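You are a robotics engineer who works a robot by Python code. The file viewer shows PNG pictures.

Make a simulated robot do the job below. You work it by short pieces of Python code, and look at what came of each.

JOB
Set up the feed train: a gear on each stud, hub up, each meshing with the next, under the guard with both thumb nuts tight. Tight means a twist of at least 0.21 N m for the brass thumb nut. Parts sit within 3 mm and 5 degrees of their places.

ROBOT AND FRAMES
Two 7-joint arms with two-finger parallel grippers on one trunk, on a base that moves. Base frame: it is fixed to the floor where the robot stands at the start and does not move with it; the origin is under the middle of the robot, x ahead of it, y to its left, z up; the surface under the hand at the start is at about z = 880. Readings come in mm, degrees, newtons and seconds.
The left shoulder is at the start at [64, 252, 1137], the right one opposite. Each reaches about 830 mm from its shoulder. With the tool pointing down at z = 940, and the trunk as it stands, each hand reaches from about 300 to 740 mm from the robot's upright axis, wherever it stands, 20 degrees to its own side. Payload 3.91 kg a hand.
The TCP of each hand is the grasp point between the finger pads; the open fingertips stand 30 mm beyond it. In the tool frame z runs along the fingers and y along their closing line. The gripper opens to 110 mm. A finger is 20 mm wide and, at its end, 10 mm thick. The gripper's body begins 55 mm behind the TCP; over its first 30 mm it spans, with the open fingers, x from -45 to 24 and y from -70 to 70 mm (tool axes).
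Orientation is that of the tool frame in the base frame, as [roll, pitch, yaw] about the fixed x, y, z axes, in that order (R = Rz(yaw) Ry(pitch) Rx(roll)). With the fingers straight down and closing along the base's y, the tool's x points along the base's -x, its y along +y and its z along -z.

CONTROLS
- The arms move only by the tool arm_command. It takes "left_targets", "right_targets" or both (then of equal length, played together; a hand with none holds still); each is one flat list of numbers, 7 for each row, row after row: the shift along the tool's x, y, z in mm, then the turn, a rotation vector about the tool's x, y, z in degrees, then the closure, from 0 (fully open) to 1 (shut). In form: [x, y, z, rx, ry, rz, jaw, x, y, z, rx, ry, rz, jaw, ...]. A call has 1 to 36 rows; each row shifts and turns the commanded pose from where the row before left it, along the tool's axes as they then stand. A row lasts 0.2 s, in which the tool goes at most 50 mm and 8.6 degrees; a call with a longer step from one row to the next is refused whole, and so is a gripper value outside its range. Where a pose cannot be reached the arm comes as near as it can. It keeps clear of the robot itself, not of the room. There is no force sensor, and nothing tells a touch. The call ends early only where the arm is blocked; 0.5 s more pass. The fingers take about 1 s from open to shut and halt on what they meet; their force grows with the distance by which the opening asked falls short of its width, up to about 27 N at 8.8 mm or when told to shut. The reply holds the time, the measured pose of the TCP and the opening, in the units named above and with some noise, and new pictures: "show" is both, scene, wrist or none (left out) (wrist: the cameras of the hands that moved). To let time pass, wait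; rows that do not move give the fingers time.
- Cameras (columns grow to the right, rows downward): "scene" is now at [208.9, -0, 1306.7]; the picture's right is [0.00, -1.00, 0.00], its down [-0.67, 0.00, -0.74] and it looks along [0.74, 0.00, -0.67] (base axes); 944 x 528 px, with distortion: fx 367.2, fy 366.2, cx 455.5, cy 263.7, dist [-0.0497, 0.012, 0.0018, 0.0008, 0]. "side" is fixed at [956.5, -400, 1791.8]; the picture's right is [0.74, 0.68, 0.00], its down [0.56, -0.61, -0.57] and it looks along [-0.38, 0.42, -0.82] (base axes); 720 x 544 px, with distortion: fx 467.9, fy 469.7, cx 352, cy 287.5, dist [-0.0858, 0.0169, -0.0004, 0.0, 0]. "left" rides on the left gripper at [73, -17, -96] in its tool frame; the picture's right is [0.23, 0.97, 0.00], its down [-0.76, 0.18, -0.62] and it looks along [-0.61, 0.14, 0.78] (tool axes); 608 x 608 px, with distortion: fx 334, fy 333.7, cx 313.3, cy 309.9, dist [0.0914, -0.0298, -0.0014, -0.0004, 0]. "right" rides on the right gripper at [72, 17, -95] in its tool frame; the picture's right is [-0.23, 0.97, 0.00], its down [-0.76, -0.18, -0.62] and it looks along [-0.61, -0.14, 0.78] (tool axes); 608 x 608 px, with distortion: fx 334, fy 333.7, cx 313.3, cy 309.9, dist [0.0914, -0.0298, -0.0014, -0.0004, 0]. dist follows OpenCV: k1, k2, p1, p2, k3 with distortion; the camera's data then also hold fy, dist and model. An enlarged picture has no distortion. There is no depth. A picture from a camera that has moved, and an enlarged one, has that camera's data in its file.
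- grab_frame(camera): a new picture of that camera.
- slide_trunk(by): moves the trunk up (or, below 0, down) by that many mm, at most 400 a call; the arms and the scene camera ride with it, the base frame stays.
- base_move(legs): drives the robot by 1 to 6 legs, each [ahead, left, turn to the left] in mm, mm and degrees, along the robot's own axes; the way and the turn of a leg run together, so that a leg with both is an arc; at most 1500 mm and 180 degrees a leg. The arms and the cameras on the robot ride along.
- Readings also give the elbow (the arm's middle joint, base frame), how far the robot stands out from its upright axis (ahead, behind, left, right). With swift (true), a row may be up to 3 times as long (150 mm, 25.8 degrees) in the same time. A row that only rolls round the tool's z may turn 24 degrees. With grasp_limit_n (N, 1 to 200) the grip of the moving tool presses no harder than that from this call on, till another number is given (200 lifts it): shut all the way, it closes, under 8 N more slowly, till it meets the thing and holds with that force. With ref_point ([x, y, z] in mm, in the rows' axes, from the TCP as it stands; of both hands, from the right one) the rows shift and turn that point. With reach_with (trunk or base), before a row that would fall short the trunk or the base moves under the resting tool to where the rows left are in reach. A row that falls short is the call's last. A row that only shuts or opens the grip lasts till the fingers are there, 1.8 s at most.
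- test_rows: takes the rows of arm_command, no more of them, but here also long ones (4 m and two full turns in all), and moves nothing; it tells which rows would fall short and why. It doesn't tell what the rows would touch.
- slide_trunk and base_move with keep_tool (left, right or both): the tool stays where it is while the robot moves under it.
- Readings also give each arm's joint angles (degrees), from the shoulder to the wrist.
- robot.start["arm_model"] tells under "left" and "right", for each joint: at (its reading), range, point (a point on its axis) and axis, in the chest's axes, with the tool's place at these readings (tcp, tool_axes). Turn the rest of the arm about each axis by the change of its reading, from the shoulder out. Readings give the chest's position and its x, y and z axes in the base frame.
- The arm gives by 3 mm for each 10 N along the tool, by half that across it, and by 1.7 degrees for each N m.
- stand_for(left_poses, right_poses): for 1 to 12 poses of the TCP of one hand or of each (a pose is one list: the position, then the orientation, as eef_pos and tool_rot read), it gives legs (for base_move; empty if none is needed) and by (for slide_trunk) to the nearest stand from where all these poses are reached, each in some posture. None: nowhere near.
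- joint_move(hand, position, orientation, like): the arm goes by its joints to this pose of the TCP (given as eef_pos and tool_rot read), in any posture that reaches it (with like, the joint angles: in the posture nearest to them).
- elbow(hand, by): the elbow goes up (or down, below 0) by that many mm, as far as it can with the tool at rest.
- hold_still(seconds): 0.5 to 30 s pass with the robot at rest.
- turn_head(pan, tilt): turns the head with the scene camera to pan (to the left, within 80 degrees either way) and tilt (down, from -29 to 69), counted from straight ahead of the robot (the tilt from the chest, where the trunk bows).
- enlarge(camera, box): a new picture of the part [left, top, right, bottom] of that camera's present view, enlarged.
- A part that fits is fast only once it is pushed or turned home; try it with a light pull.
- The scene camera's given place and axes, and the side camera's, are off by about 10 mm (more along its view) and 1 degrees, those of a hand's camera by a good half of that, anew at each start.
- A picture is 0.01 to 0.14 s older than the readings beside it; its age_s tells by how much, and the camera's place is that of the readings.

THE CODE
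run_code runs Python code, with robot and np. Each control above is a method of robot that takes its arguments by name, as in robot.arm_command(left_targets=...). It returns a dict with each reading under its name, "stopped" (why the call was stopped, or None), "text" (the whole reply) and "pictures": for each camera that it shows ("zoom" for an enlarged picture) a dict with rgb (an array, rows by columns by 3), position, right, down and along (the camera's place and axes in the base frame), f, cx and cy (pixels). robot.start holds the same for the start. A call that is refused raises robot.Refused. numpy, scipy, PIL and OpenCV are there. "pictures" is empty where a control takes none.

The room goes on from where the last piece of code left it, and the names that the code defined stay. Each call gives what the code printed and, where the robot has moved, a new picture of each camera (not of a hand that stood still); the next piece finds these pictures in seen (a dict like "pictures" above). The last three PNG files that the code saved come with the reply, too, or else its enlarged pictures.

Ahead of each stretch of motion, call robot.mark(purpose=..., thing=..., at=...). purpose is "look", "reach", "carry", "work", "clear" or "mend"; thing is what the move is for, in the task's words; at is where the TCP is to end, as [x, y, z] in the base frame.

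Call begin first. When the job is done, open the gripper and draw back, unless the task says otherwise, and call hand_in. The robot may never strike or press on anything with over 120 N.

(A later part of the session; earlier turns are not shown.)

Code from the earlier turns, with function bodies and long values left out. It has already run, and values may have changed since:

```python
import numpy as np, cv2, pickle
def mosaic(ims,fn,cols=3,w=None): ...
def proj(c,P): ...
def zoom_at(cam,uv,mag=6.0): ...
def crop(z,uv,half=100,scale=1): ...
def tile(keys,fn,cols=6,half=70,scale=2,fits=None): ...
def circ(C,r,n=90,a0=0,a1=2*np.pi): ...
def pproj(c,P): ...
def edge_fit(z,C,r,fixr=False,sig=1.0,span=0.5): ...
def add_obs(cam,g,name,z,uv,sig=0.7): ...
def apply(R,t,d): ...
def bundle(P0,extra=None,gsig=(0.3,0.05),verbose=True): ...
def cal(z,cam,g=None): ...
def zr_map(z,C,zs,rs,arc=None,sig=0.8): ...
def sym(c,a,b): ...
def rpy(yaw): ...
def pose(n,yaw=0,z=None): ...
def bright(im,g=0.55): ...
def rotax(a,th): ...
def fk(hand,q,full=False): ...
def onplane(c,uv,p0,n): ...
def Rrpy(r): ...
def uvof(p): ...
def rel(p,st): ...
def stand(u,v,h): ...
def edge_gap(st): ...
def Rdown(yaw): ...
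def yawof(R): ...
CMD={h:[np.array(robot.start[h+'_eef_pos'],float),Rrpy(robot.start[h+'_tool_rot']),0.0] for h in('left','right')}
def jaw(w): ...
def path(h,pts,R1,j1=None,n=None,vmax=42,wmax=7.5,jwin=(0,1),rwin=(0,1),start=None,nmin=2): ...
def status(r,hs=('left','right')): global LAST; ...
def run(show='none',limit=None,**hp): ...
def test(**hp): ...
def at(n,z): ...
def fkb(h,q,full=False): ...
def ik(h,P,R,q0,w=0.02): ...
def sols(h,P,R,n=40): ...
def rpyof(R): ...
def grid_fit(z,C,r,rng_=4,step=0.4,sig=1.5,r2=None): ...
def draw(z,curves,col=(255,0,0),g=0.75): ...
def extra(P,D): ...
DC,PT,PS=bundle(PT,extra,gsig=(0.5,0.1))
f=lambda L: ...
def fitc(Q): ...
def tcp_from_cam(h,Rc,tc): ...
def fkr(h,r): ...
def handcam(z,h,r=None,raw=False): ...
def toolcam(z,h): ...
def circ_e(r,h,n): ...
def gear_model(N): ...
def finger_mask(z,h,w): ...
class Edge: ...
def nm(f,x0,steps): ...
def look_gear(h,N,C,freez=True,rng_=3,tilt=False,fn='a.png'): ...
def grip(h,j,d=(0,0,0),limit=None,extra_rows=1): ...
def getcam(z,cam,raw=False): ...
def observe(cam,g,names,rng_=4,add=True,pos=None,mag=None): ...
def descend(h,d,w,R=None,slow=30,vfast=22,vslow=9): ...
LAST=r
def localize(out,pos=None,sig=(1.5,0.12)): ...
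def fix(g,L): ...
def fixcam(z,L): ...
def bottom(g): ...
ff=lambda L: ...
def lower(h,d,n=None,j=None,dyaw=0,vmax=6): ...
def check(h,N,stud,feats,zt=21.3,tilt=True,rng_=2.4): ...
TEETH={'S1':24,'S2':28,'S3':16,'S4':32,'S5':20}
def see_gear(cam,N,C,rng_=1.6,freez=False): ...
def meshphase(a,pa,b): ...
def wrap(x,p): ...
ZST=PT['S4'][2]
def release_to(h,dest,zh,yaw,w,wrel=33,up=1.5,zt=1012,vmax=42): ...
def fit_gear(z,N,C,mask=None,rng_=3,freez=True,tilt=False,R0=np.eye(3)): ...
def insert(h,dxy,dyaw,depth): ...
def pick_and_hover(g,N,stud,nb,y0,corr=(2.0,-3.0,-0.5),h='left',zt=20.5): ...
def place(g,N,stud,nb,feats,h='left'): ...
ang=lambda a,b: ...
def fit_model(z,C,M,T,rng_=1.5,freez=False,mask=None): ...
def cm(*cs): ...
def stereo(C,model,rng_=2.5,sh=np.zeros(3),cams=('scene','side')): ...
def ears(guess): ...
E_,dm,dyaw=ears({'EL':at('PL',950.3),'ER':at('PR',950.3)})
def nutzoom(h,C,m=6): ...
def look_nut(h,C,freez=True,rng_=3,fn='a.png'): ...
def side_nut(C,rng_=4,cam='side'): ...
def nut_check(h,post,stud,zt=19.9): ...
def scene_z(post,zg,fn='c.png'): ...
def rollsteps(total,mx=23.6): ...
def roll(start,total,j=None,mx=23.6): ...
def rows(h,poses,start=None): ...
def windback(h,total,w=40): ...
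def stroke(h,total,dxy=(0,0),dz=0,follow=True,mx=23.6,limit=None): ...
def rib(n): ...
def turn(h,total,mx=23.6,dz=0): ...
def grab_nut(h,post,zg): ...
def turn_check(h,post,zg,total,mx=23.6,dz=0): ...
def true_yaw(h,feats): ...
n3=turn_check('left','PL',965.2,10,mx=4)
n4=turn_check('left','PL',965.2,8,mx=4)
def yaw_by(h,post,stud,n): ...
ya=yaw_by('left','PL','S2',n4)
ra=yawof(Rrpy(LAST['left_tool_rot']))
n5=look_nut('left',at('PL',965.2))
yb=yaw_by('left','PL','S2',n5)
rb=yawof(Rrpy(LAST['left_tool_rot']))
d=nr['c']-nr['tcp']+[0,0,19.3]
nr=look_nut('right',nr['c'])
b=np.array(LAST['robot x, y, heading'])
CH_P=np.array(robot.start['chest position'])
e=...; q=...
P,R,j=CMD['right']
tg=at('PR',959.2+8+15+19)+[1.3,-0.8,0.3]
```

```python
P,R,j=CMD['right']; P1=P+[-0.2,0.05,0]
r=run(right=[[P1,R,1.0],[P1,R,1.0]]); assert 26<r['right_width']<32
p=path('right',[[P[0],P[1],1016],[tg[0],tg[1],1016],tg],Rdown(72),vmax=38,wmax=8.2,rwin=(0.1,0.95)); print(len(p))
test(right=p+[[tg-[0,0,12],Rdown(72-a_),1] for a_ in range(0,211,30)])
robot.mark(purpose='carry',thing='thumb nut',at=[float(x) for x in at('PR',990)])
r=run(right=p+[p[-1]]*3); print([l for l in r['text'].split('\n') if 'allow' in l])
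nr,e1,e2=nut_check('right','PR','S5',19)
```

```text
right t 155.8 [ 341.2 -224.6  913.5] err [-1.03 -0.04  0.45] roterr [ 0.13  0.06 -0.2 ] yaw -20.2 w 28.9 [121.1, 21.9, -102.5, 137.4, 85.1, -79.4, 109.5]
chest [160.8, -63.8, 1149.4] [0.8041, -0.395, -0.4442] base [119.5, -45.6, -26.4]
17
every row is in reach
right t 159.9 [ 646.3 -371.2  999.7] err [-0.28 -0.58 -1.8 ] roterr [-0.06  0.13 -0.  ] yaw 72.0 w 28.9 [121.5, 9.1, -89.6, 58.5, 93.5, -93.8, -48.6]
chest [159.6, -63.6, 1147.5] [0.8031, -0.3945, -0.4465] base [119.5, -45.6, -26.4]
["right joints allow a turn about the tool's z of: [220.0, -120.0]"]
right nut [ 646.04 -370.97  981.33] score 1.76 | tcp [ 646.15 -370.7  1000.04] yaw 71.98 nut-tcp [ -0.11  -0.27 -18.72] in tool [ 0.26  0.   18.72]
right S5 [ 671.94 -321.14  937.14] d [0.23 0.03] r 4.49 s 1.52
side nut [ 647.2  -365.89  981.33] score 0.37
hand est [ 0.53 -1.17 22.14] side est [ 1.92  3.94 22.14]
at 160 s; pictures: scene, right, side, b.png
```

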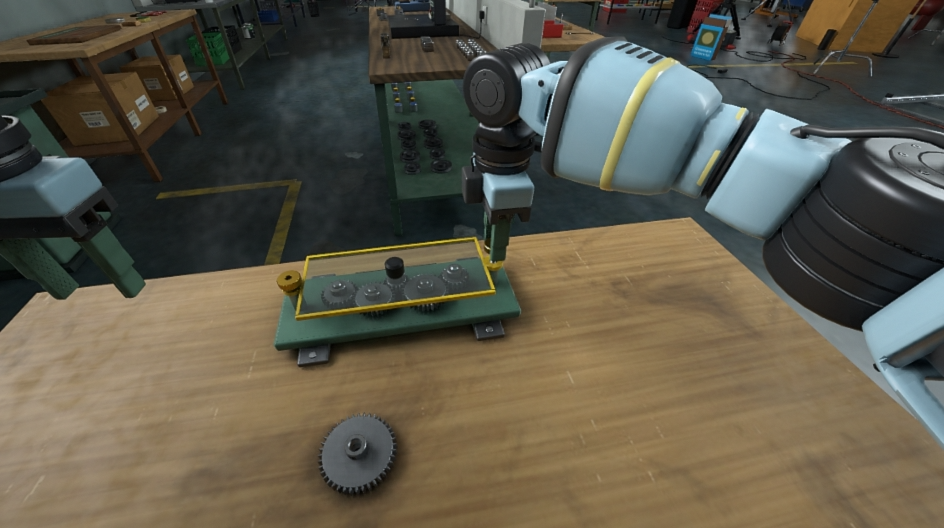

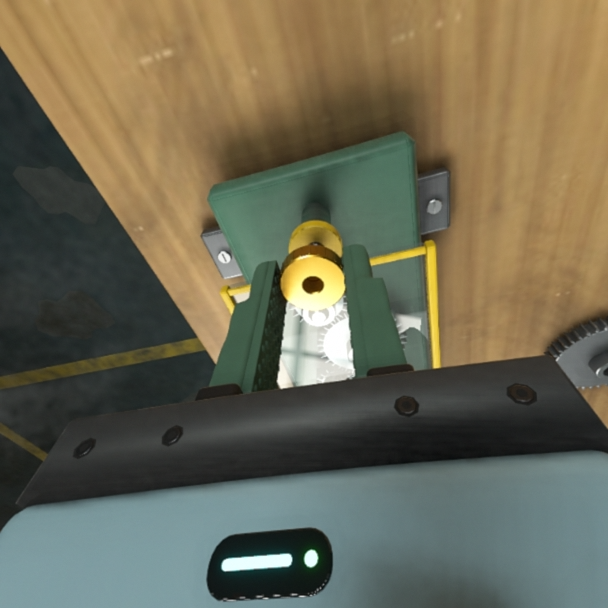

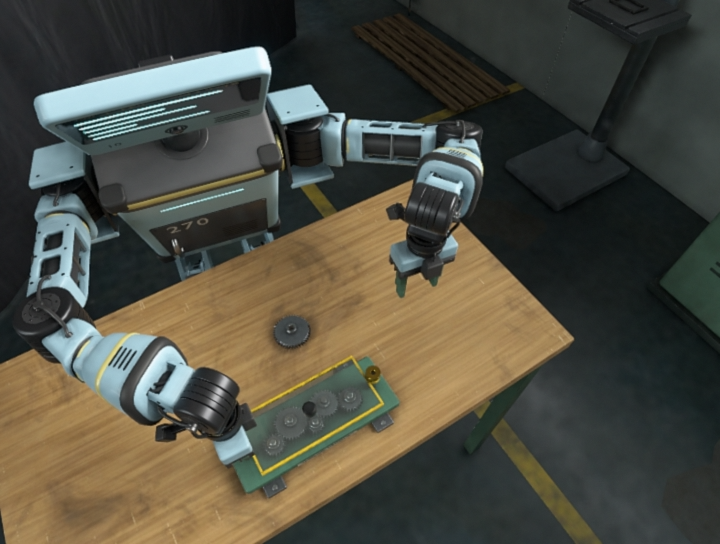

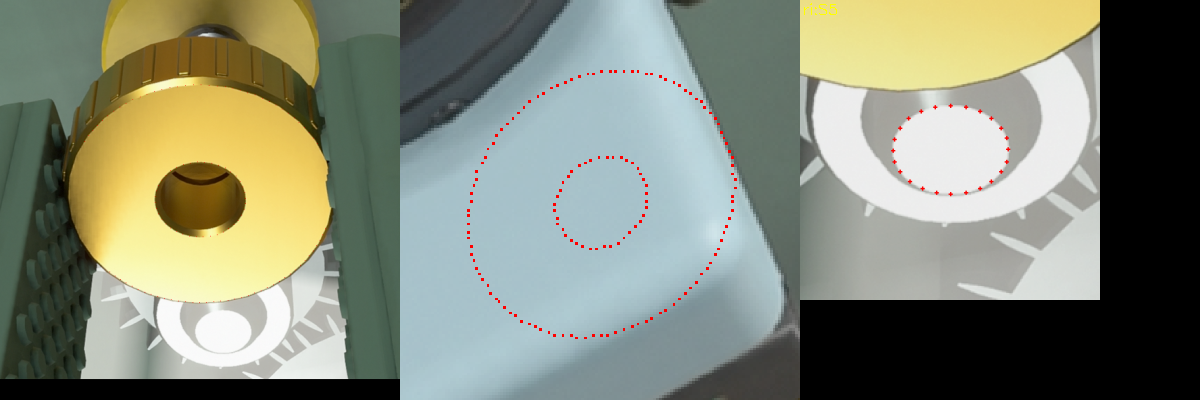

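```python
def nut_check2(h='right',post='PR',stud='S5',zt=18.8):
    n=look_nut(h,np.array(LAST[h+'_eef_pos'])-[0,0,zt],rng_=2.5,fn=None)
    i1,o=observe(h,99,[stud],2.0,add=False); e1=n['c']-(o[stud][0]-PT[stud])-PT[post]
    base=cal(robot.grab_frame(camera='scene')['pictures']['scene'],'scene'); z=cal(zoom_at('scene',proj(base,n['c']-[0,0,10])[0],6),'scene')
    offs=[see_gear('scene',TEETH[s_],at(s_,ZST-4),1.5)[0]-at(s_,ZST-4) for s_ in ('S2','S4')]; z['position']=z['position']-np.mean(offs,0)
    C=PT[post]+e1; v=z['position'][:2]-C[:2]; M,T=cm((14.36,0,120),(15,-0.6,120),(15,-9.4,120)); front=(M[:,:2]@v>0)|(M[:,2]==0)
    cam_uv=pproj(z,C-[0,0,10])[0]; im=cv2.resize(crop({'rgb':bright(z['rgb'],0.7)},cam_uv,100),None,fx=4,fy=4,interpolation=cv2.INTER_CUBIC); o_=np.round(cam_uv)-100
    for a in (pproj(z,M[front]+C)[::2]-o_)*4+1.5: cv2.circle(im,(int(a[0]),int(a[1])),1,(255,0,0),-1)
    for a in (pproj(z,circ(PT[post],3.0,20))-o_)*4+1.5: cv2.circle(im,(int(a[0]),int(a[1])),1,(0,255,255),-1)
    z0=zoom_at(h,(314,245),6); zh=handcam(z0,h); sh=o[stud][0]-PT[stud]
    im2=draw(zh,[circ(E_['ER']+sh,13.4,50),circ(at(post,950.2)+sh,4.0,20),circ(at(post,906.3)+sh,9,30)])
    mosaic([im,im2],'b.png',2); print('hand est',e1); return n,e1
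nr,e1=nut_check2()
```

```text
right nut [ 646.04 -370.98  981.34] score 1.76 | tcp [ 646.15 -370.7  1000.04] yaw 71.98 nut-tcp [ -0.11  -0.28 -18.7 ] in tool [ 0.27 -0.01 18.7 ]
right S5 [ 671.94 -321.14  937.14] d [0.23 0.03] r 4.49 s 1.53
scene 28 [ 682.58 -198.99  933.13] d [-0.15  0.27  0.  ] phase 4.22 score 0.67
scene 32 [ 663.16 -269.82  933.13] d [-0.29 -0.03  0.  ] phase 6.69 score 0.61
hand est [ 0.53 -1.18 22.16]
at 160 s; pictures: b.png
```

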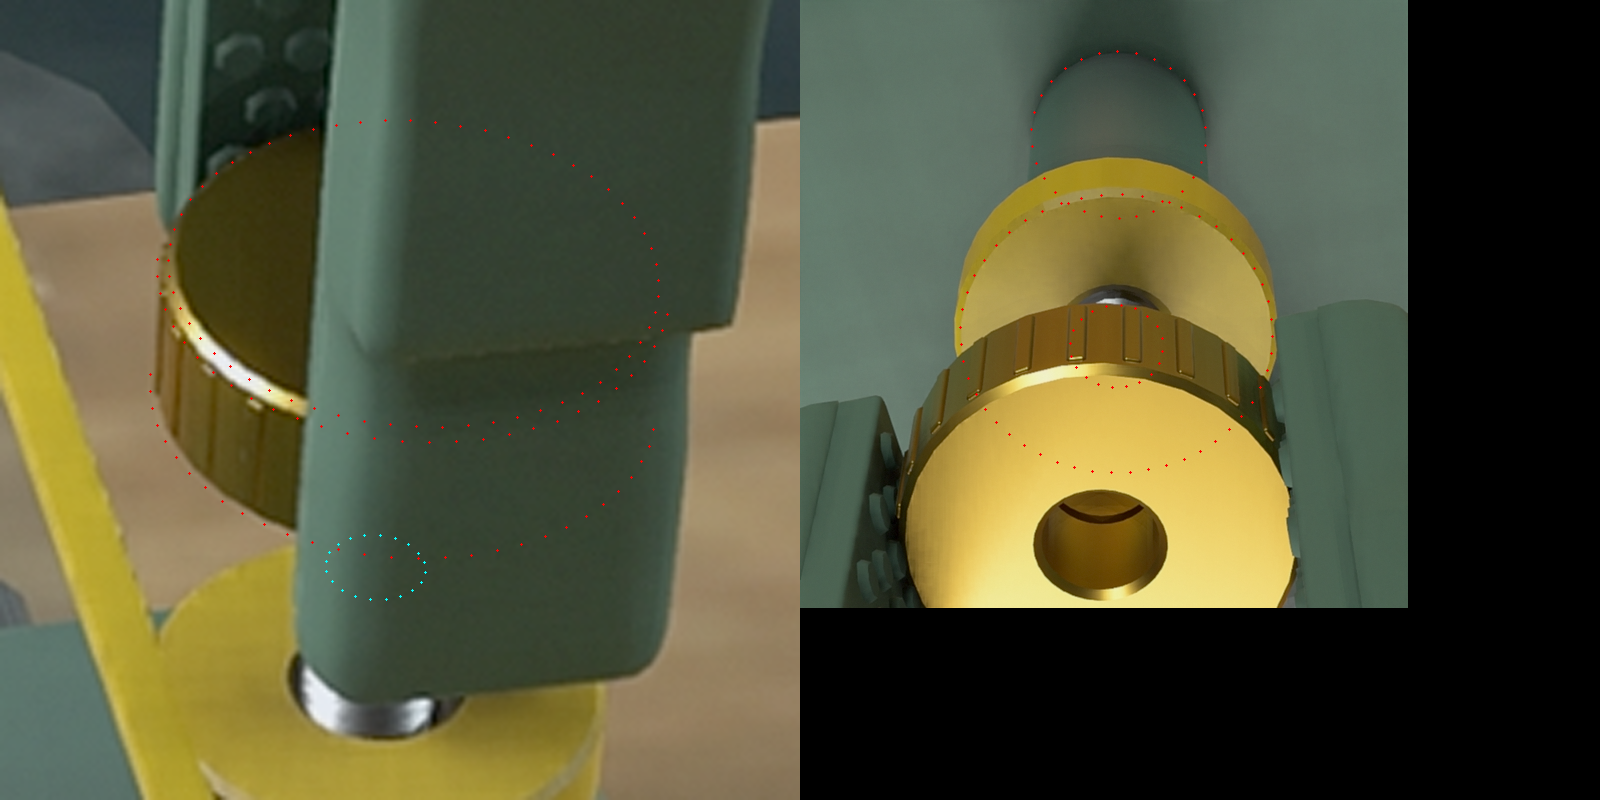

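```python
r=run(right=lower('right',[-0.35,1.15,-5.6],n=3))
nr,e1=nut_check2()
```

```text
right t 160.9 [ 644.3 -370.2  994.3] err [-1.93 -0.73 -1.6 ] roterr [-0.06  0.13 -0.  ] yaw 72.0 w 28.9 [121.0, 9.0, -89.6, 58.7, 93.2, -93.3, -48.4]
chest [159.6, -63.7, 1147.5] [0.8031, -0.3945, -0.4465] base [119.5, -45.6, -26.4]
right nut [ 644.42 -370.06  975.99] score 1.76 | tcp [ 644.53 -369.81  994.73] yaw 71.99 nut-tcp [ -0.11  -0.25 -18.74] in tool [ 0.24 -0.01 18.74]
right S5 [ 670.16 -321.34  937.14] d [-1.55 -0.17] r 4.49 s 1.62
scene 28 [ 682.63 -199.08  933.13] d [-0.09  0.18  0.  ] phase 4.25 score 0.67
scene 32 [ 663.19 -269.92  933.13] d [-0.25 -0.14  0.  ] phase 6.73 score 0.60
hand est [ 0.69 -0.06 16.8 ]
at 161 s; pictures: scene, right, side, b.png
```

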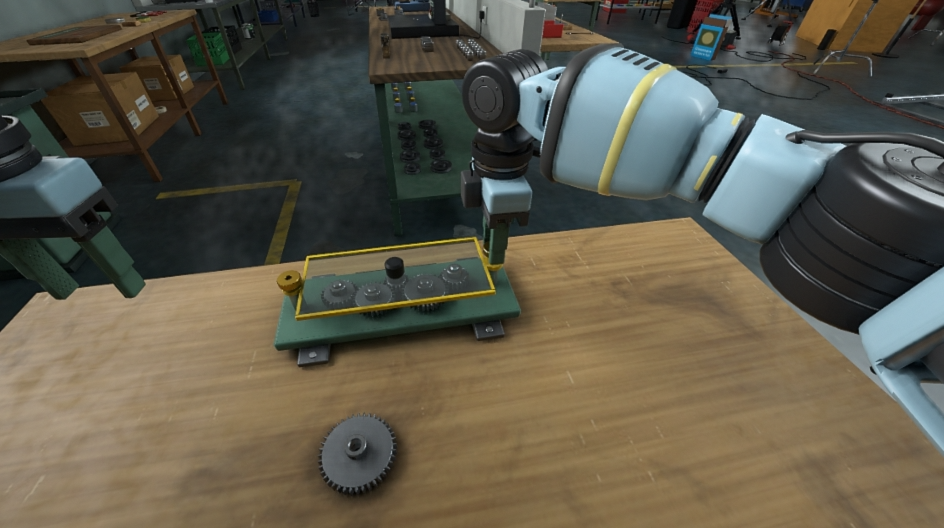

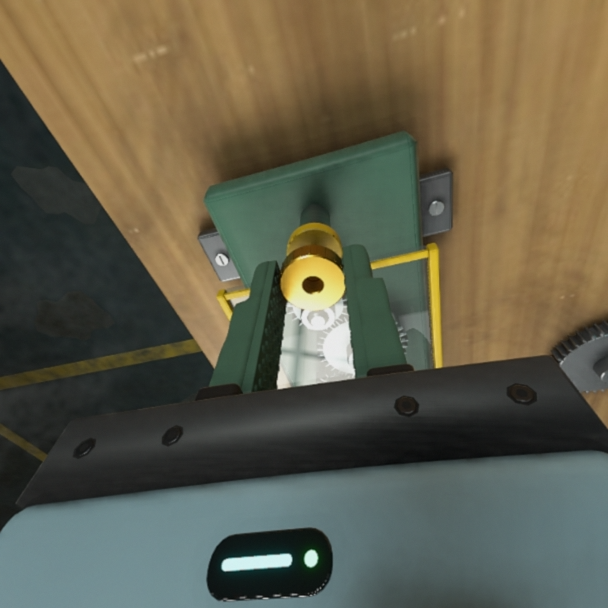

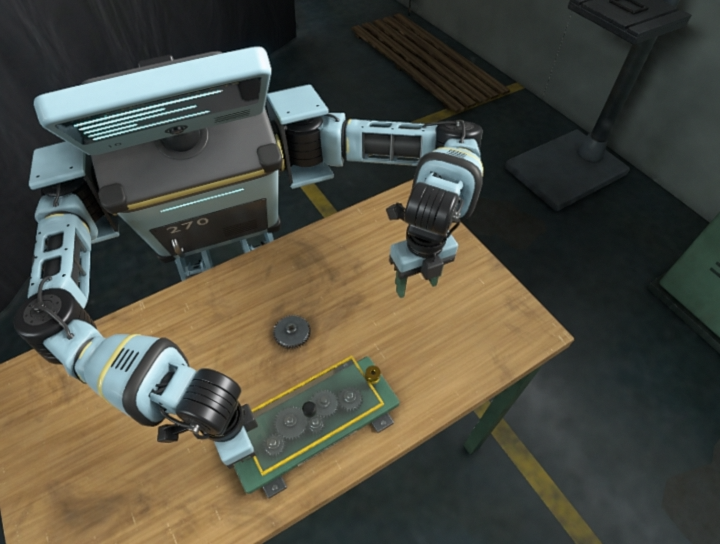

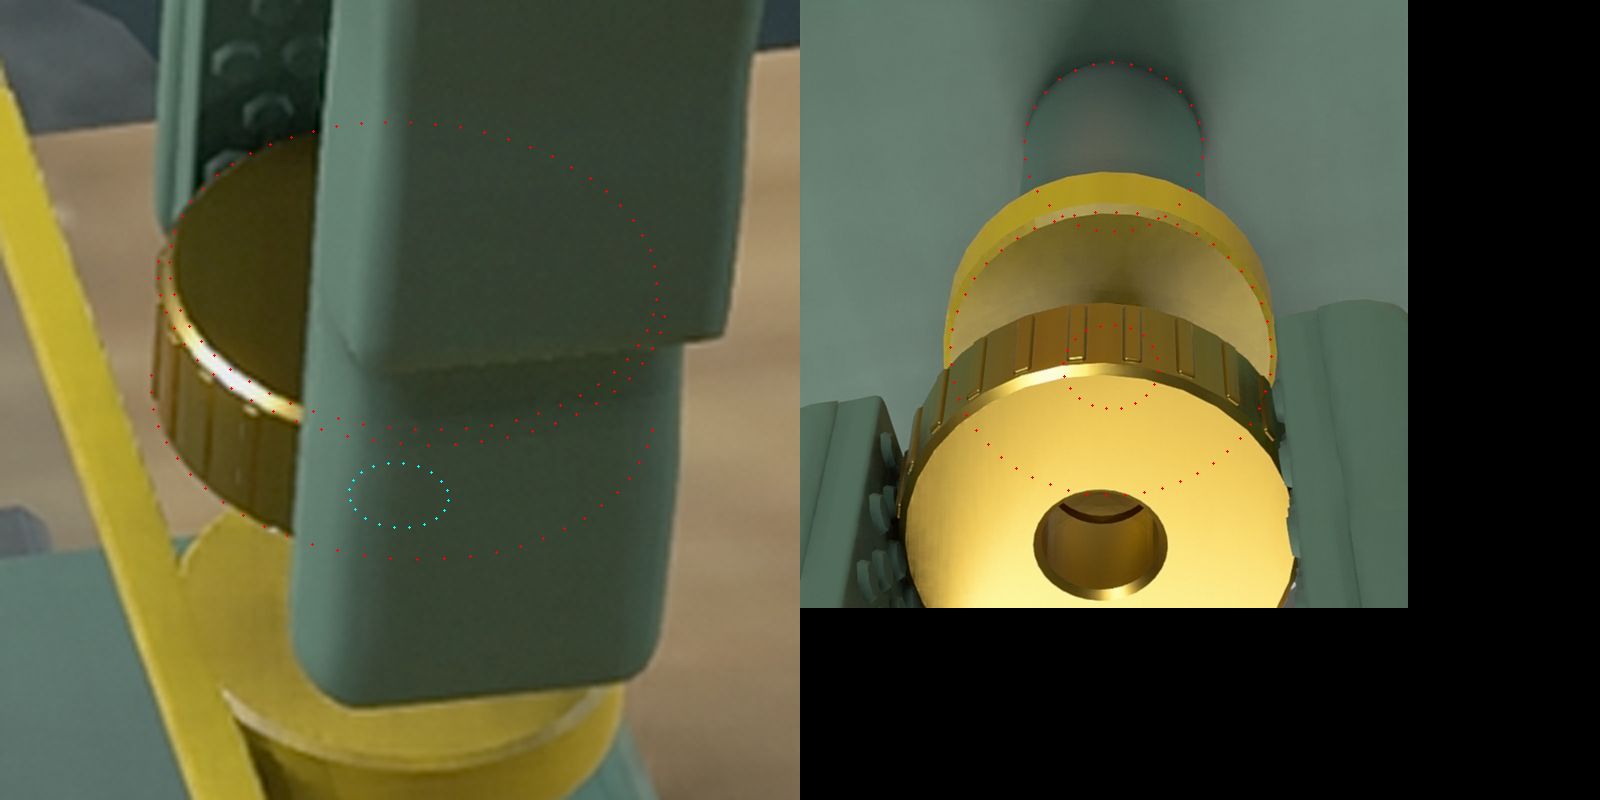

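```python
P,R,j=CMD['right']
r=run(right=[[P+[-0.6,0.1,-z_],R,j] for z_ in (0.4,1.8,3.8,5.8,7.4,7.4)])
n0=look_nut('right',at('PR',970.2)); n0['rib']=rib(n0); print(n0['rib']); z1,_=scene_z('PR',971)
```

```text
right t 162.2 [ 644.2 -369.4  989.7] err [-1.43 -0.03  1.2 ] roterr [-0.06  0.13 -0.  ] yaw 72.0 w 28.8 [120.4, 9.1, -89.7, 58.9, 92.8, -93.0, -48.3]
chest [159.2, -63.5, 1147.6] [0.8033, -0.3946, -0.4461] base [119.5, -45.6, -26.4]
right nut [ 644.17 -369.75  970.67] score 1.81 | tcp [ 644.38 -369.28  989.45] yaw 71.97 nut-tcp [ -0.21  -0.46 -18.79] in tool [ 0.47  0.03 18.79]
6.7
scene 28 [ 682.51 -199.07  933.13] d [-0.21  0.2   0.  ] phase 4.28 score 0.68
scene 32 [ 663.13 -269.85  933.13] d [-0.32 -0.06  0.  ] phase 6.70 score 0.61
PR nut top from scene 970.30 score 0.64
at 162 s; pictures: scene, right, side, a.png, c.png
```

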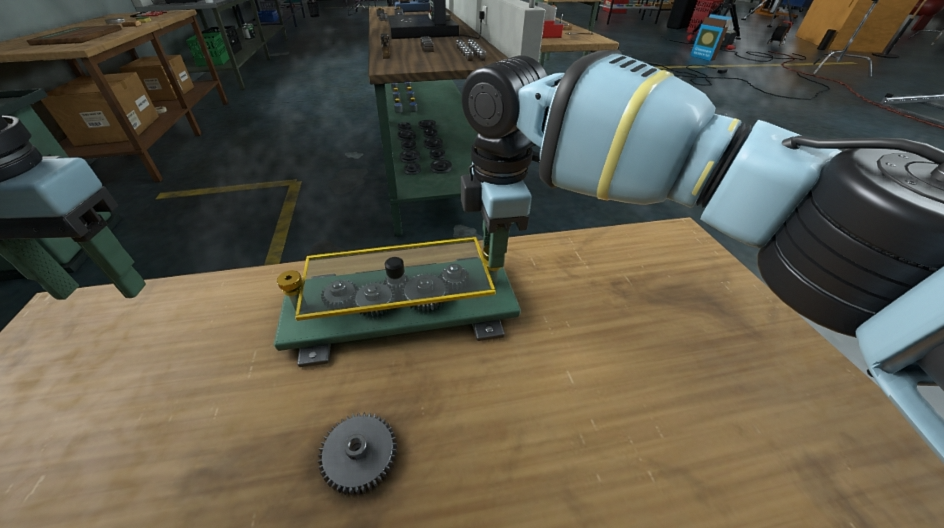

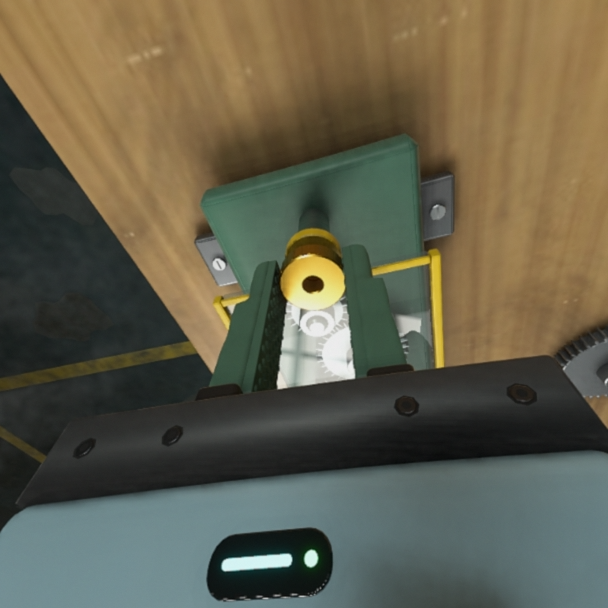

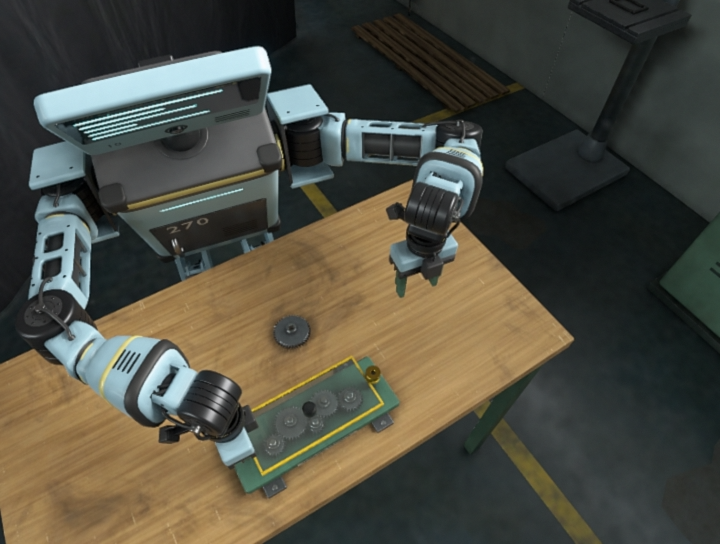

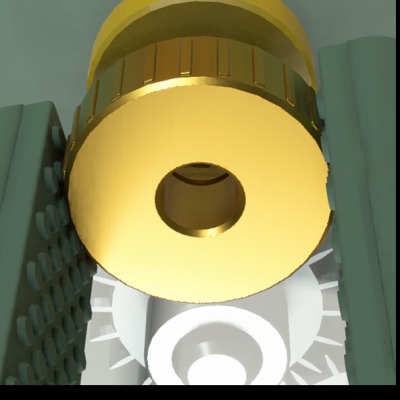

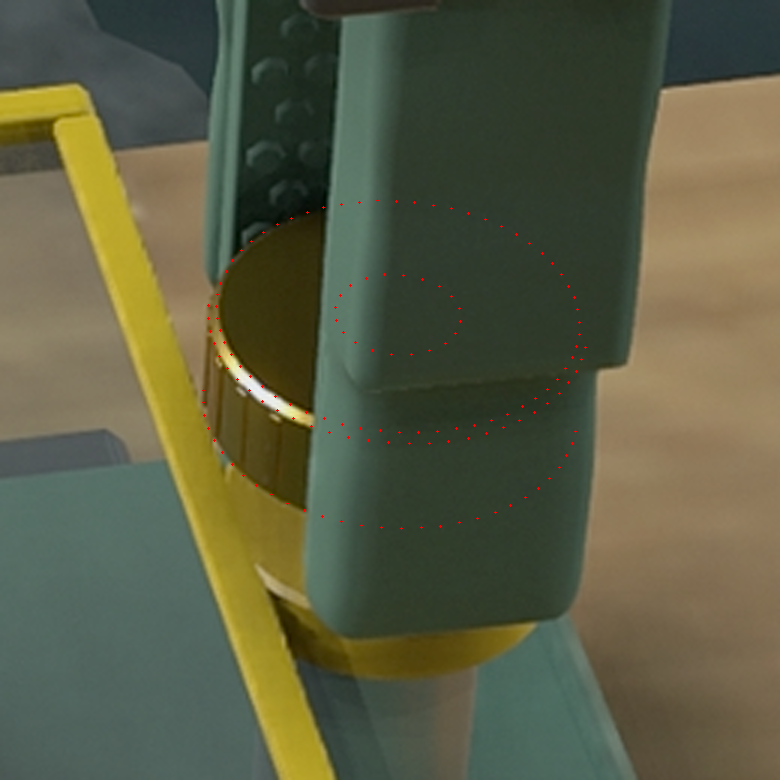

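```python
robot.mark(purpose='work',thing='thumb nut',at=[float(x) for x in at('PR',985)])
n1=turn_check('right','PR',969.6,212); z1,_=scene_z('PR',969.6); TOT=212
```

```text
right t 164.8 [ 644.2 -369.5  988.1] err [-1.43 -0.13 -0.4 ] roterr [-0.14  0.01 -0.2 ] yaw -140.2 w 28.8 [124.1, 9.3, -95.1, 59.6, 97.9, -90.2, 164.0]
chest [159.1, -65.0, 1143.7] [0.8, -0.3929, -0.4534] base [119.5, -45.6, -26.4]
right nut [ 644.28 -369.31  969.31] score 1.43 | tcp [ 644.04 -369.49  988.23] yaw -140.22 nut-tcp [  0.24   0.18 -18.92] in tool [ 0.32 -0.03 18.92]
rib 6.800000000000001
scene 28 [ 682.47 -199.14  933.13] d [-0.25  0.13  0.  ] phase 4.27 score 0.65
scene 32 [ 663.09 -269.92  933.13] d [-0.36 -0.13  0.  ] phase 6.72 score 0.60
PR nut top from scene 969.35 score 0.56
at 165 s; pictures: scene, right, side, a.png, c.png
```

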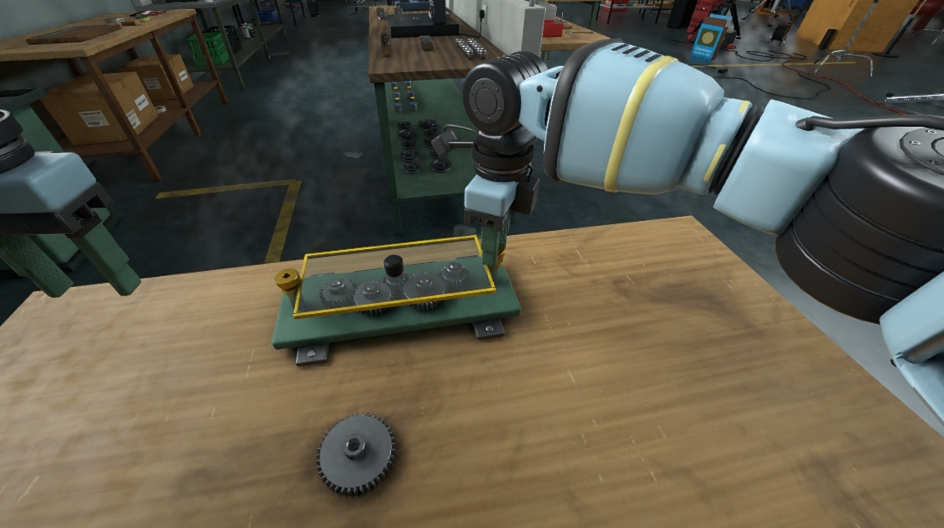

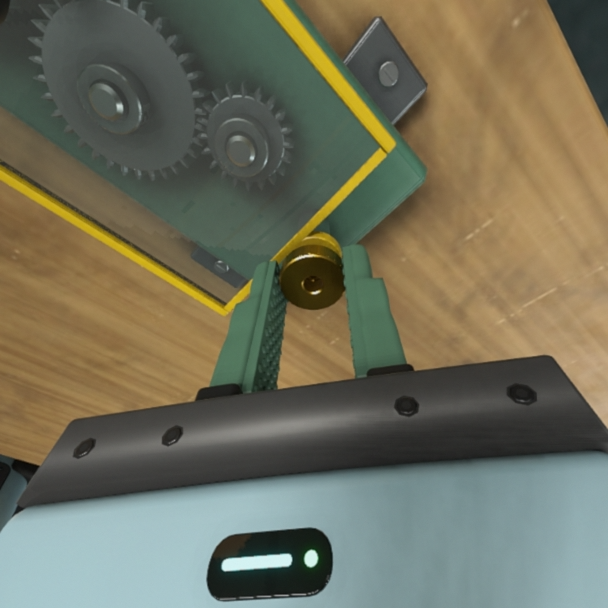

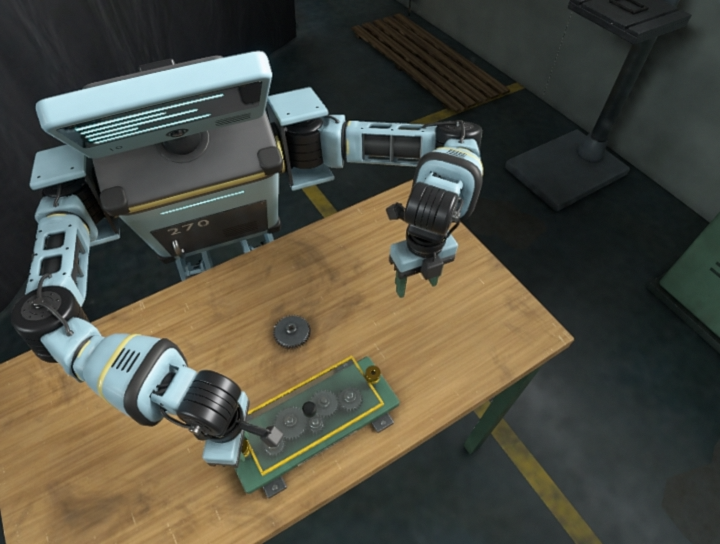

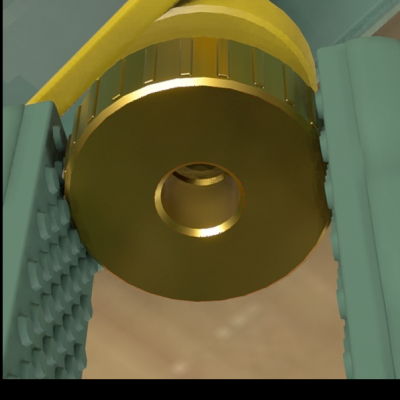

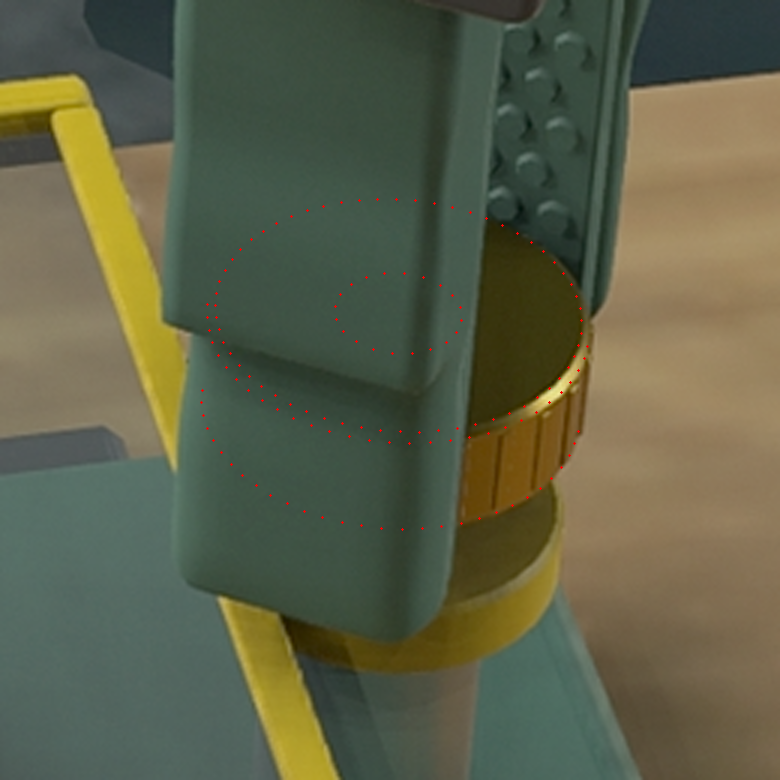

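```python
def grab_nut(h,post,zg):
    n=look_nut(h,at(post,zg)); e=n['c']-n['tcp']; P,R,j=CMD[h]; assert n['s']>0.8 and np.abs(e[:2]).max()<3
    dz=e[2]+19.4; P1=P+np.r_[e[:2]*0.6 if np.linalg.norm(e[:2])>0.7 else (0,0),dz*0.8 if abs(dz)>0.8 else 0]
    run(**{h:[[P1,R,j+0.03],[P1,R,1.0],[P1,R,1.0]]}); n=look_nut(h,at(post,zg)); n['rib']=rib(n); print('rib',n['rib']); return n
ims=[]
for k in range(3):
    r=windback('right',328); n0=grab_nut('right','PR',970.2-TOT/288); TOT+=328
    n1=turn_check('right','PR',970.2-TOT/288,328,dz=-1.1); z1,im=scene_z('PR',970.2-TOT/288,None); ims.append(cv2.resize(im,(520,520)))
    print('== total',TOT,'expected %.2f seen %.2f slip %.1f'%(970.2-TOT/288,z1,wrap(n1['rib']-n0['rib'],15))); assert abs(z1-(970.2-TOT/288))<0.5
mosaic(ims,'c.png',3)
```

```text
right t 169.0 [ 644.4 -368.9  987.4] err [-1.23  0.47 -1.1 ] roterr [-0.03  0.2   0.3 ] yaw -171.7 w 39.8 [119.9, 9.2, -87.9, 59.2, 91.4, -93.9, -164.4]
chest [159.2, -63.9, 1145.8] [0.8013, -0.3937, -0.4505] base [119.5, -45.6, -26.4]
right nut [ 644.18 -369.36  969.94] score 1.15 | tcp [ 644.57 -368.7   987.44] yaw -171.73 nut-tcp [ -0.4   -0.66 -17.5 ] in tool [-0.42  0.62 17.5 ]
right t 170.4 [ 645.4 -369.6  988.4] err [ 0.01  0.17 -1.62] roterr [-0.01  0.1   0.2 ] yaw -171.8 w 28.7 [120.0, 9.3, -87.8, 59.3, 91.4, -94.1, -164.2]
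chest [160.4, -63.8, 1145.5] [0.8011, -0.3935, -0.451] base [119.6, -45.7, -26.4]
right nut [ 644.85 -369.35  970.15] score 1.31 | tcp [ 645.29 -369.31  988.57] yaw -171.87 nut-tcp [ -0.44  -0.04 -18.42] in tool [-0.39 -0.02 18.42]
rib 5.5
right t 174.0 [ 646.  -370.2  987.3] err [ 0.61 -0.43 -1.62] roterr [ 0.15  0.13 -0.2 ] yaw -140.2 w 28.7 [123.8, 9.3, -95.5, 59.6, 98.3, -89.8, 164.0]
chest [160.7, -64.0, 1145.1] [0.8007, -0.3932, -0.4519] base [119.5, -45.6, -26.4]
right nut [ 645.05 -369.87  968.73] score 1.40 | tcp [ 645.37 -369.73  987.22] yaw -140.25 nut-tcp [ -0.33  -0.14 -18.49] in tool [-0.34 -0.03 18.49]
rib 5.7
scene 28 [ 682.51 -199.16  933.13] d [-0.21  0.1   0.  ] phase 4.27 score 0.66
scene 32 [ 663.18 -270.01  933.13] d [-0.26 -0.22  0.  ] phase 6.70 score 0.60
PR nut top from scene 968.22 score 0.56
== total 540 expected 968.33 seen 968.22 slip 0.2
right t 178.8 [ 644.9 -367.9  987.1] err [-0.49  1.87 -1.82] roterr [-0.1  -0.01  0.1 ] yaw -171.9 w 39.7 [119.9, 9.3, -88.0, 59.4, 91.4, -93.7, -164.0]
chest [160.5, -65.2, 1146.7] [0.8016, -0.3938, -0.4499] base [119.5, -45.6, -26.4]
right nut [ 644.28 -368.7   967.86] score 1.17 | tcp [ 644.82 -367.84  987.45] yaw -171.92 nut-tcp [ -0.54  -0.86 -19.59] in tool [-0.65  0.75 19.59]
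right t 179.8 [ 645.3 -369.9  987.3] err [ 0.23  0.39 -1.62] roterr [-0.09 -0.11  0.1 ] yaw -171.9 w 28.8 [119.9, 9.4, -88.0, 59.6, 91.4, -93.7, -164.0]
chest [160.5, -65.2, 1146.7] [0.8016, -0.3938, -0.4499] base [119.5, -45.6, -26.4]
right nut [ 644.76 -369.66  967.81] score 1.29 | tcp [ 644.94 -369.62  987.46] yaw -171.94 nut-tcp [ -0.19  -0.05 -19.64] in tool [-0.21 -0.01 19.64]
rib 4.2
right t 183.4 [ 645.1 -370.1  986.2] err [ 0.03  0.19 -1.62] roterr [ 0.08  0.06 -0.3 ] yaw -140.3 w 28.8 [123.1, 9.5, -94.3, 59.8, 97.0, -90.3, 164.1]
chest [161.0, -65.3, 1146.4] [0.8012, -0.3936, -0.4507] base [119.5, -45.6, -26.4]
right nut [ 644.91 -370.11  966.89] score 1.40 | tcp [ 645.08 -370.    986.5 ] yaw -140.29 nut-tcp [ -0.17  -0.1  -19.6 ] in tool [-0.19 -0.01 19.6 ]
rib 4.1000000000000005
scene 28 [ 682.39 -199.1   933.13] d [-0.33  0.16  0.  ] phase 4.26 score 0.65
scene 32 [ 663.09 -269.87  933.13] d [-0.35 -0.08  0.  ] phase 6.69 score 0.59
PR nut top from scene 967.09 score 0.58
== total 868 expected 967.19 seen 967.09 slip -0.1
right t 187.6 [ 645.1 -369.9  986.3] err [ 0.03  0.39 -1.52] roterr [-0.23  0.17  0.3 ] yaw -171.7 w 40.2 [120.6, 9.3, -88.6, 59.5, 92.0, -93.7, -164.1]
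chest [160.2, -65.5, 1143.2] [0.8, -0.393, -0.4534] base [119.5, -45.6, -26.4]
right nut [ 644.53 -369.82  966.73] score 1.16 | tcp [ 644.64 -369.58  986.41] yaw -171.73 nut-tcp [ -0.11  -0.24 -19.68] in tool [-0.08  0.17 19.68]
right t 188.6 [ 645.  -370.1  986.2] err [-0.07  0.19 -1.62] roterr [-0.23  0.17  0.3 ] yaw -171.7 w 28.8 [120.6, 9.3, -88.7, 59.5, 92.0, -93.7, -164.1]
chest [160.2, -65.5, 1143.2] [0.8, -0.393, -0.4534] base [119.5, -45.6, -26.4]
right nut [ 644.52 -369.86  966.73] score 1.26 | tcp [ 644.57 -369.78  986.31] yaw -171.74 nut-tcp [ -0.05  -0.08 -19.58] in tool [ 0.01  0.02 19.58]
rib 2.5
right t 192.2 [ 644.4 -370.2  985.3] err [-0.67  0.09 -1.42] roterr [-0.06  0.08 -0.1 ] yaw -140.1 w 28.8 [122.2, 9.3, -93.5, 59.4, 96.0, -90.7, 163.9]
chest [159.1, -63.5, 1147.8] [0.8023, -0.3942, -0.4483] base [119.5, -45.6, -26.4]
right nut [ 644.38 -369.88  965.95] score 1.43 | tcp [ 644.45 -369.84  985.56] yaw -140.14 nut-tcp [ -0.07  -0.04 -19.61] in tool [-0.03 -0.03 19.61]
rib 2.6
scene 28 [ 682.54 -199.07  933.13] d [-0.18  0.19  0.  ] phase 4.28 score 0.66
scene 32 [ 663.16 -269.88  933.13] d [-0.29 -0.09  0.  ] phase 6.68 score 0.61
PR nut top from scene 965.95 score 0.56
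== total 1196 expected 966.05 seen 965.95 slip 0.1
at 192 s; pictures: scene, side, a.png, c.png
```

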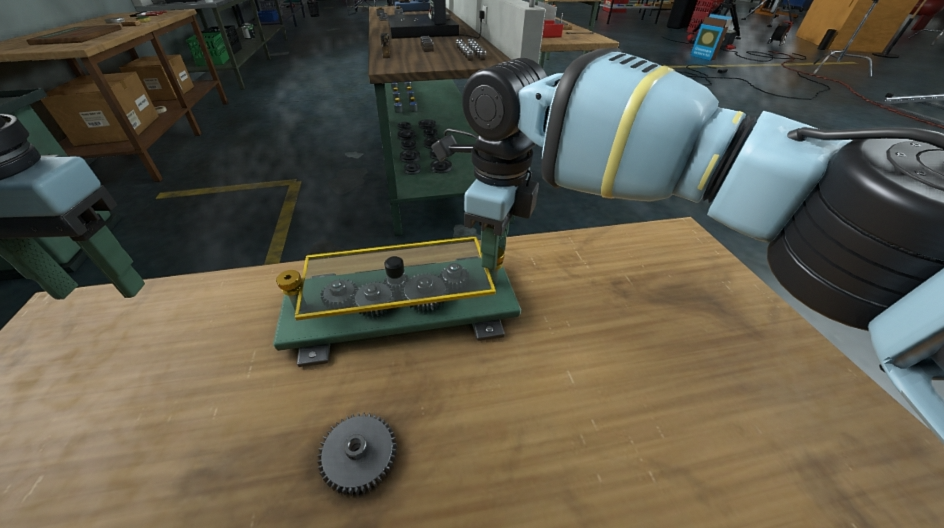

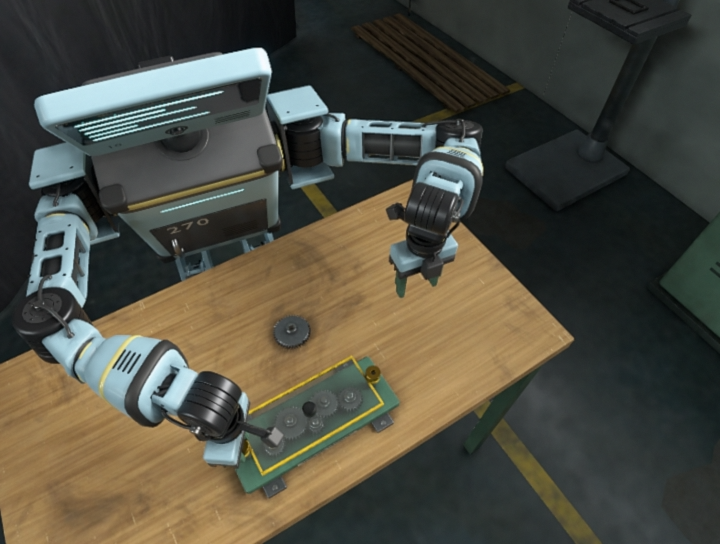

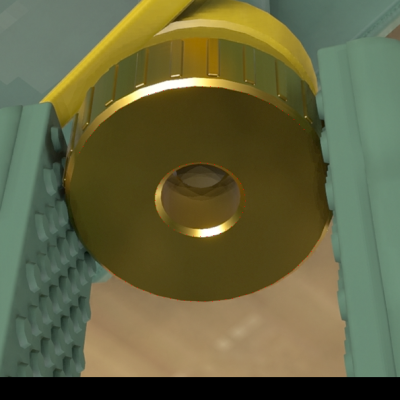

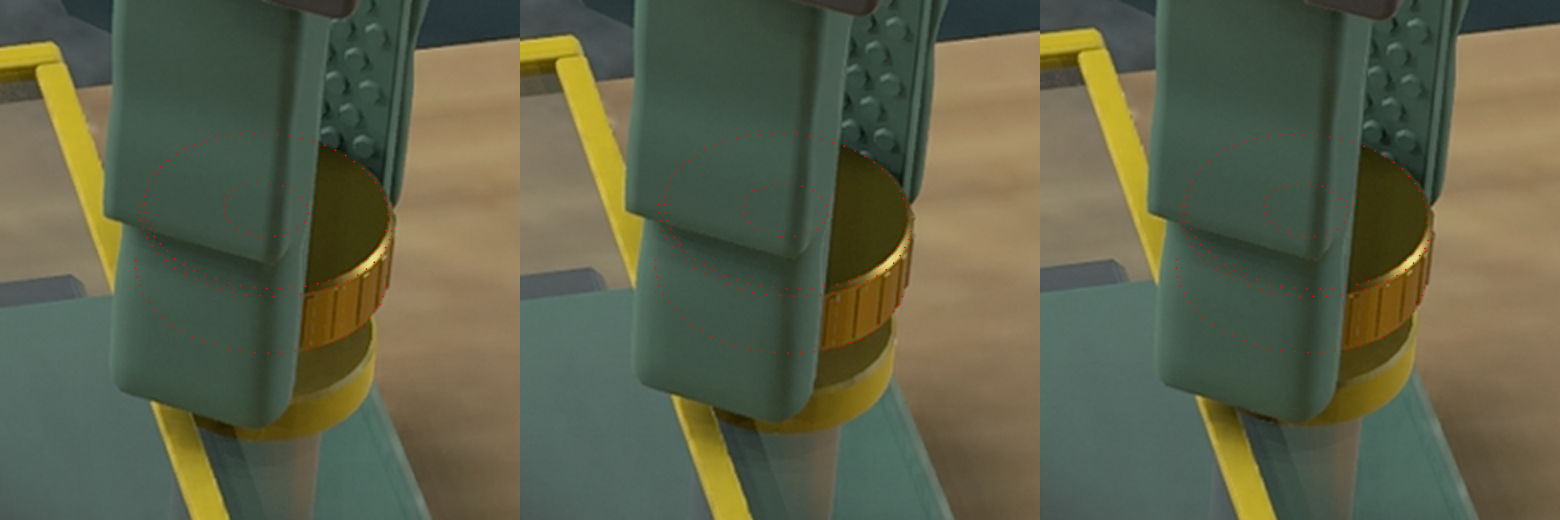

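```python
def lagread(h,n,tag):
    y=yaw_by(h,'PR','S4',n); yr=yawof(Rrpy(LAST[h+'_tool_rot'])); c=yawof(CMD[h][1])
    print('==',tag,'lag seen %.2f read %.2f rib %.2f'%(wrap(y-c,360),wrap(yr-c,360),n['rib'])); return wrap(y-c,360)
r=windback('right',310); n0=grab_nut('right','PR',966.0)
n1=turn_check('right','PR',965.3,228,dz=-0.75); lagread('right',n1,1424)
n2=turn_check('right','PR',965.2,12,mx=5); lagread('right',n2,1436)
n3=turn_check('right','PR',965.2,14,mx=5); lagread('right',n3,1450)
```

```text
right t 196.5 [ 644.7 -370.   985.4] err [-0.37  0.29 -1.32] roterr [0.03 0.2  0.2 ] yaw 170.2 w 40.1 [120.8, 9.3, -89.5, 59.3, 92.8, -93.2, -146.3]
chest [161.8, -63.9, 1144.4] [0.8003, -0.3931, -0.4527] base [119.5, -45.6, -26.4]
right nut [ 644.47 -369.76  965.83] score 1.15 | tcp [ 644.65 -369.77  985.59] yaw 170.22 nut-tcp [ -0.18   0.02 -19.75] in tool [-0.1   0.01 19.75]
right t 197.5 [ 644.7 -370.2  985.4] err [-0.37  0.09 -1.32] roterr [-0.06  0.21 -0.2 ] yaw 169.8 w 28.5 [120.8, 9.3, -89.5, 59.3, 92.7, -93.2, -145.8]
chest [161.8, -63.9, 1144.4] [0.8003, -0.3931, -0.4528] base [119.5, -45.6, -26.4]
right nut [ 644.1  -369.99  965.7 ] score 1.24 | tcp [ 644.49 -370.03  985.43] yaw 169.76 nut-tcp [ -0.38   0.04 -19.73] in tool [-0.3  -0.02 19.73]
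rib 12.700000000000001
right t 200.3 [ 645.2 -370.   983.8] err [ 0.13  0.29 -2.17] roterr [-0.2  -0.24 -0.4 ] yaw -58.4 w 28.5 [121.1, 9.6, -91.9, 59.9, 94.3, -91.1, 82.5]
chest [158.5, -65.1, 1149.2] [0.8031, -0.3946, -0.4464] base [119.5, -45.7, -26.4]
right nut [ 645.05 -369.99  964.78] score 1.08 | tcp [ 644.93 -369.91  984.08] yaw -58.41 nut-tcp [  0.12  -0.09 -19.29] in tool [-0.05  0.02 19.29]
rib 13.05
right S4 [ 663.12 -270.29  937.13] d [-0.33 -0.5 ] r 4.47 s 0.76
== 1424 lag seen -0.43 read -0.40 rib 13.05
right t 201.3 [ 645.3 -370.   983.8] err [ 0.23  0.29 -2.17] roterr [-0.09 -0.03 -0.2 ] yaw -70.2 w 28.5 [120.9, 9.5, -91.6, 59.9, 94.0, -91.4, 94.3]
chest [158.6, -65.1, 1149.2] [0.8031, -0.3945, -0.4465] base [119.6, -45.6, -26.4]
right nut [ 645.2  -369.96  965.08] score 1.16 | tcp [ 645.15 -369.89  984.3 ] yaw -70.19 nut-tcp [  0.05  -0.07 -19.22] in tool [-0.03  0.03 19.22]
rib 13.200000000000001
right S4 [ 663.28 -272.    937.13] d [-0.17 -2.21] r 4.59 s 0.66
Traceback (most recent call last):
  File "code96", line 7, in <module>
    n2=turn_check('right','PR',965.2,12,mx=5); lagread('right',n2,1436)
                                               ~~~~~~~^^^^^^^^^^^^^^^^^
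  File "code96", line 3, in lagread
    y=yaw_by(h,'PR','S4',n); yr=yawof(Rrpy(LAST[h+'_tool_rot'])); c=yawof(CMD[h][1])
  File "code87", line 4, in yaw_by
    i1,o=observe(h,99,[stud],2.0,add=False); C=o[stud][0]; a=np.degrees(np.arctan2(*(C-n['c'])[1::-1])); b=np.degrees(np.arctan2(*(PT[stud]-PT[post])[1::-1])); return yawof(n['R'])+b-a
         ~~~~~~~^^^^^^^^^^^^^^^^^^^^^^^^^^^
  File "code30", line 14, in observe
    c=cv2.resize(crop({'rgb':im},pproj(z,C2)[0],h),(300,300),interpolation=cv2.INTER_AREA); cv2.putText(c,cam[:2]+':'+n,(2,14),0,0.5,(255,255,0),1); ims.append(c)
cv2.error: OpenCV(4.12.0) /io/opencv/modules/imgproc/src/resize.cpp:4208: error: (-215:Assertion failed) !ssize.empty() in function 'resize'
at 201 s; pictures: scene, right, side, a.png
```

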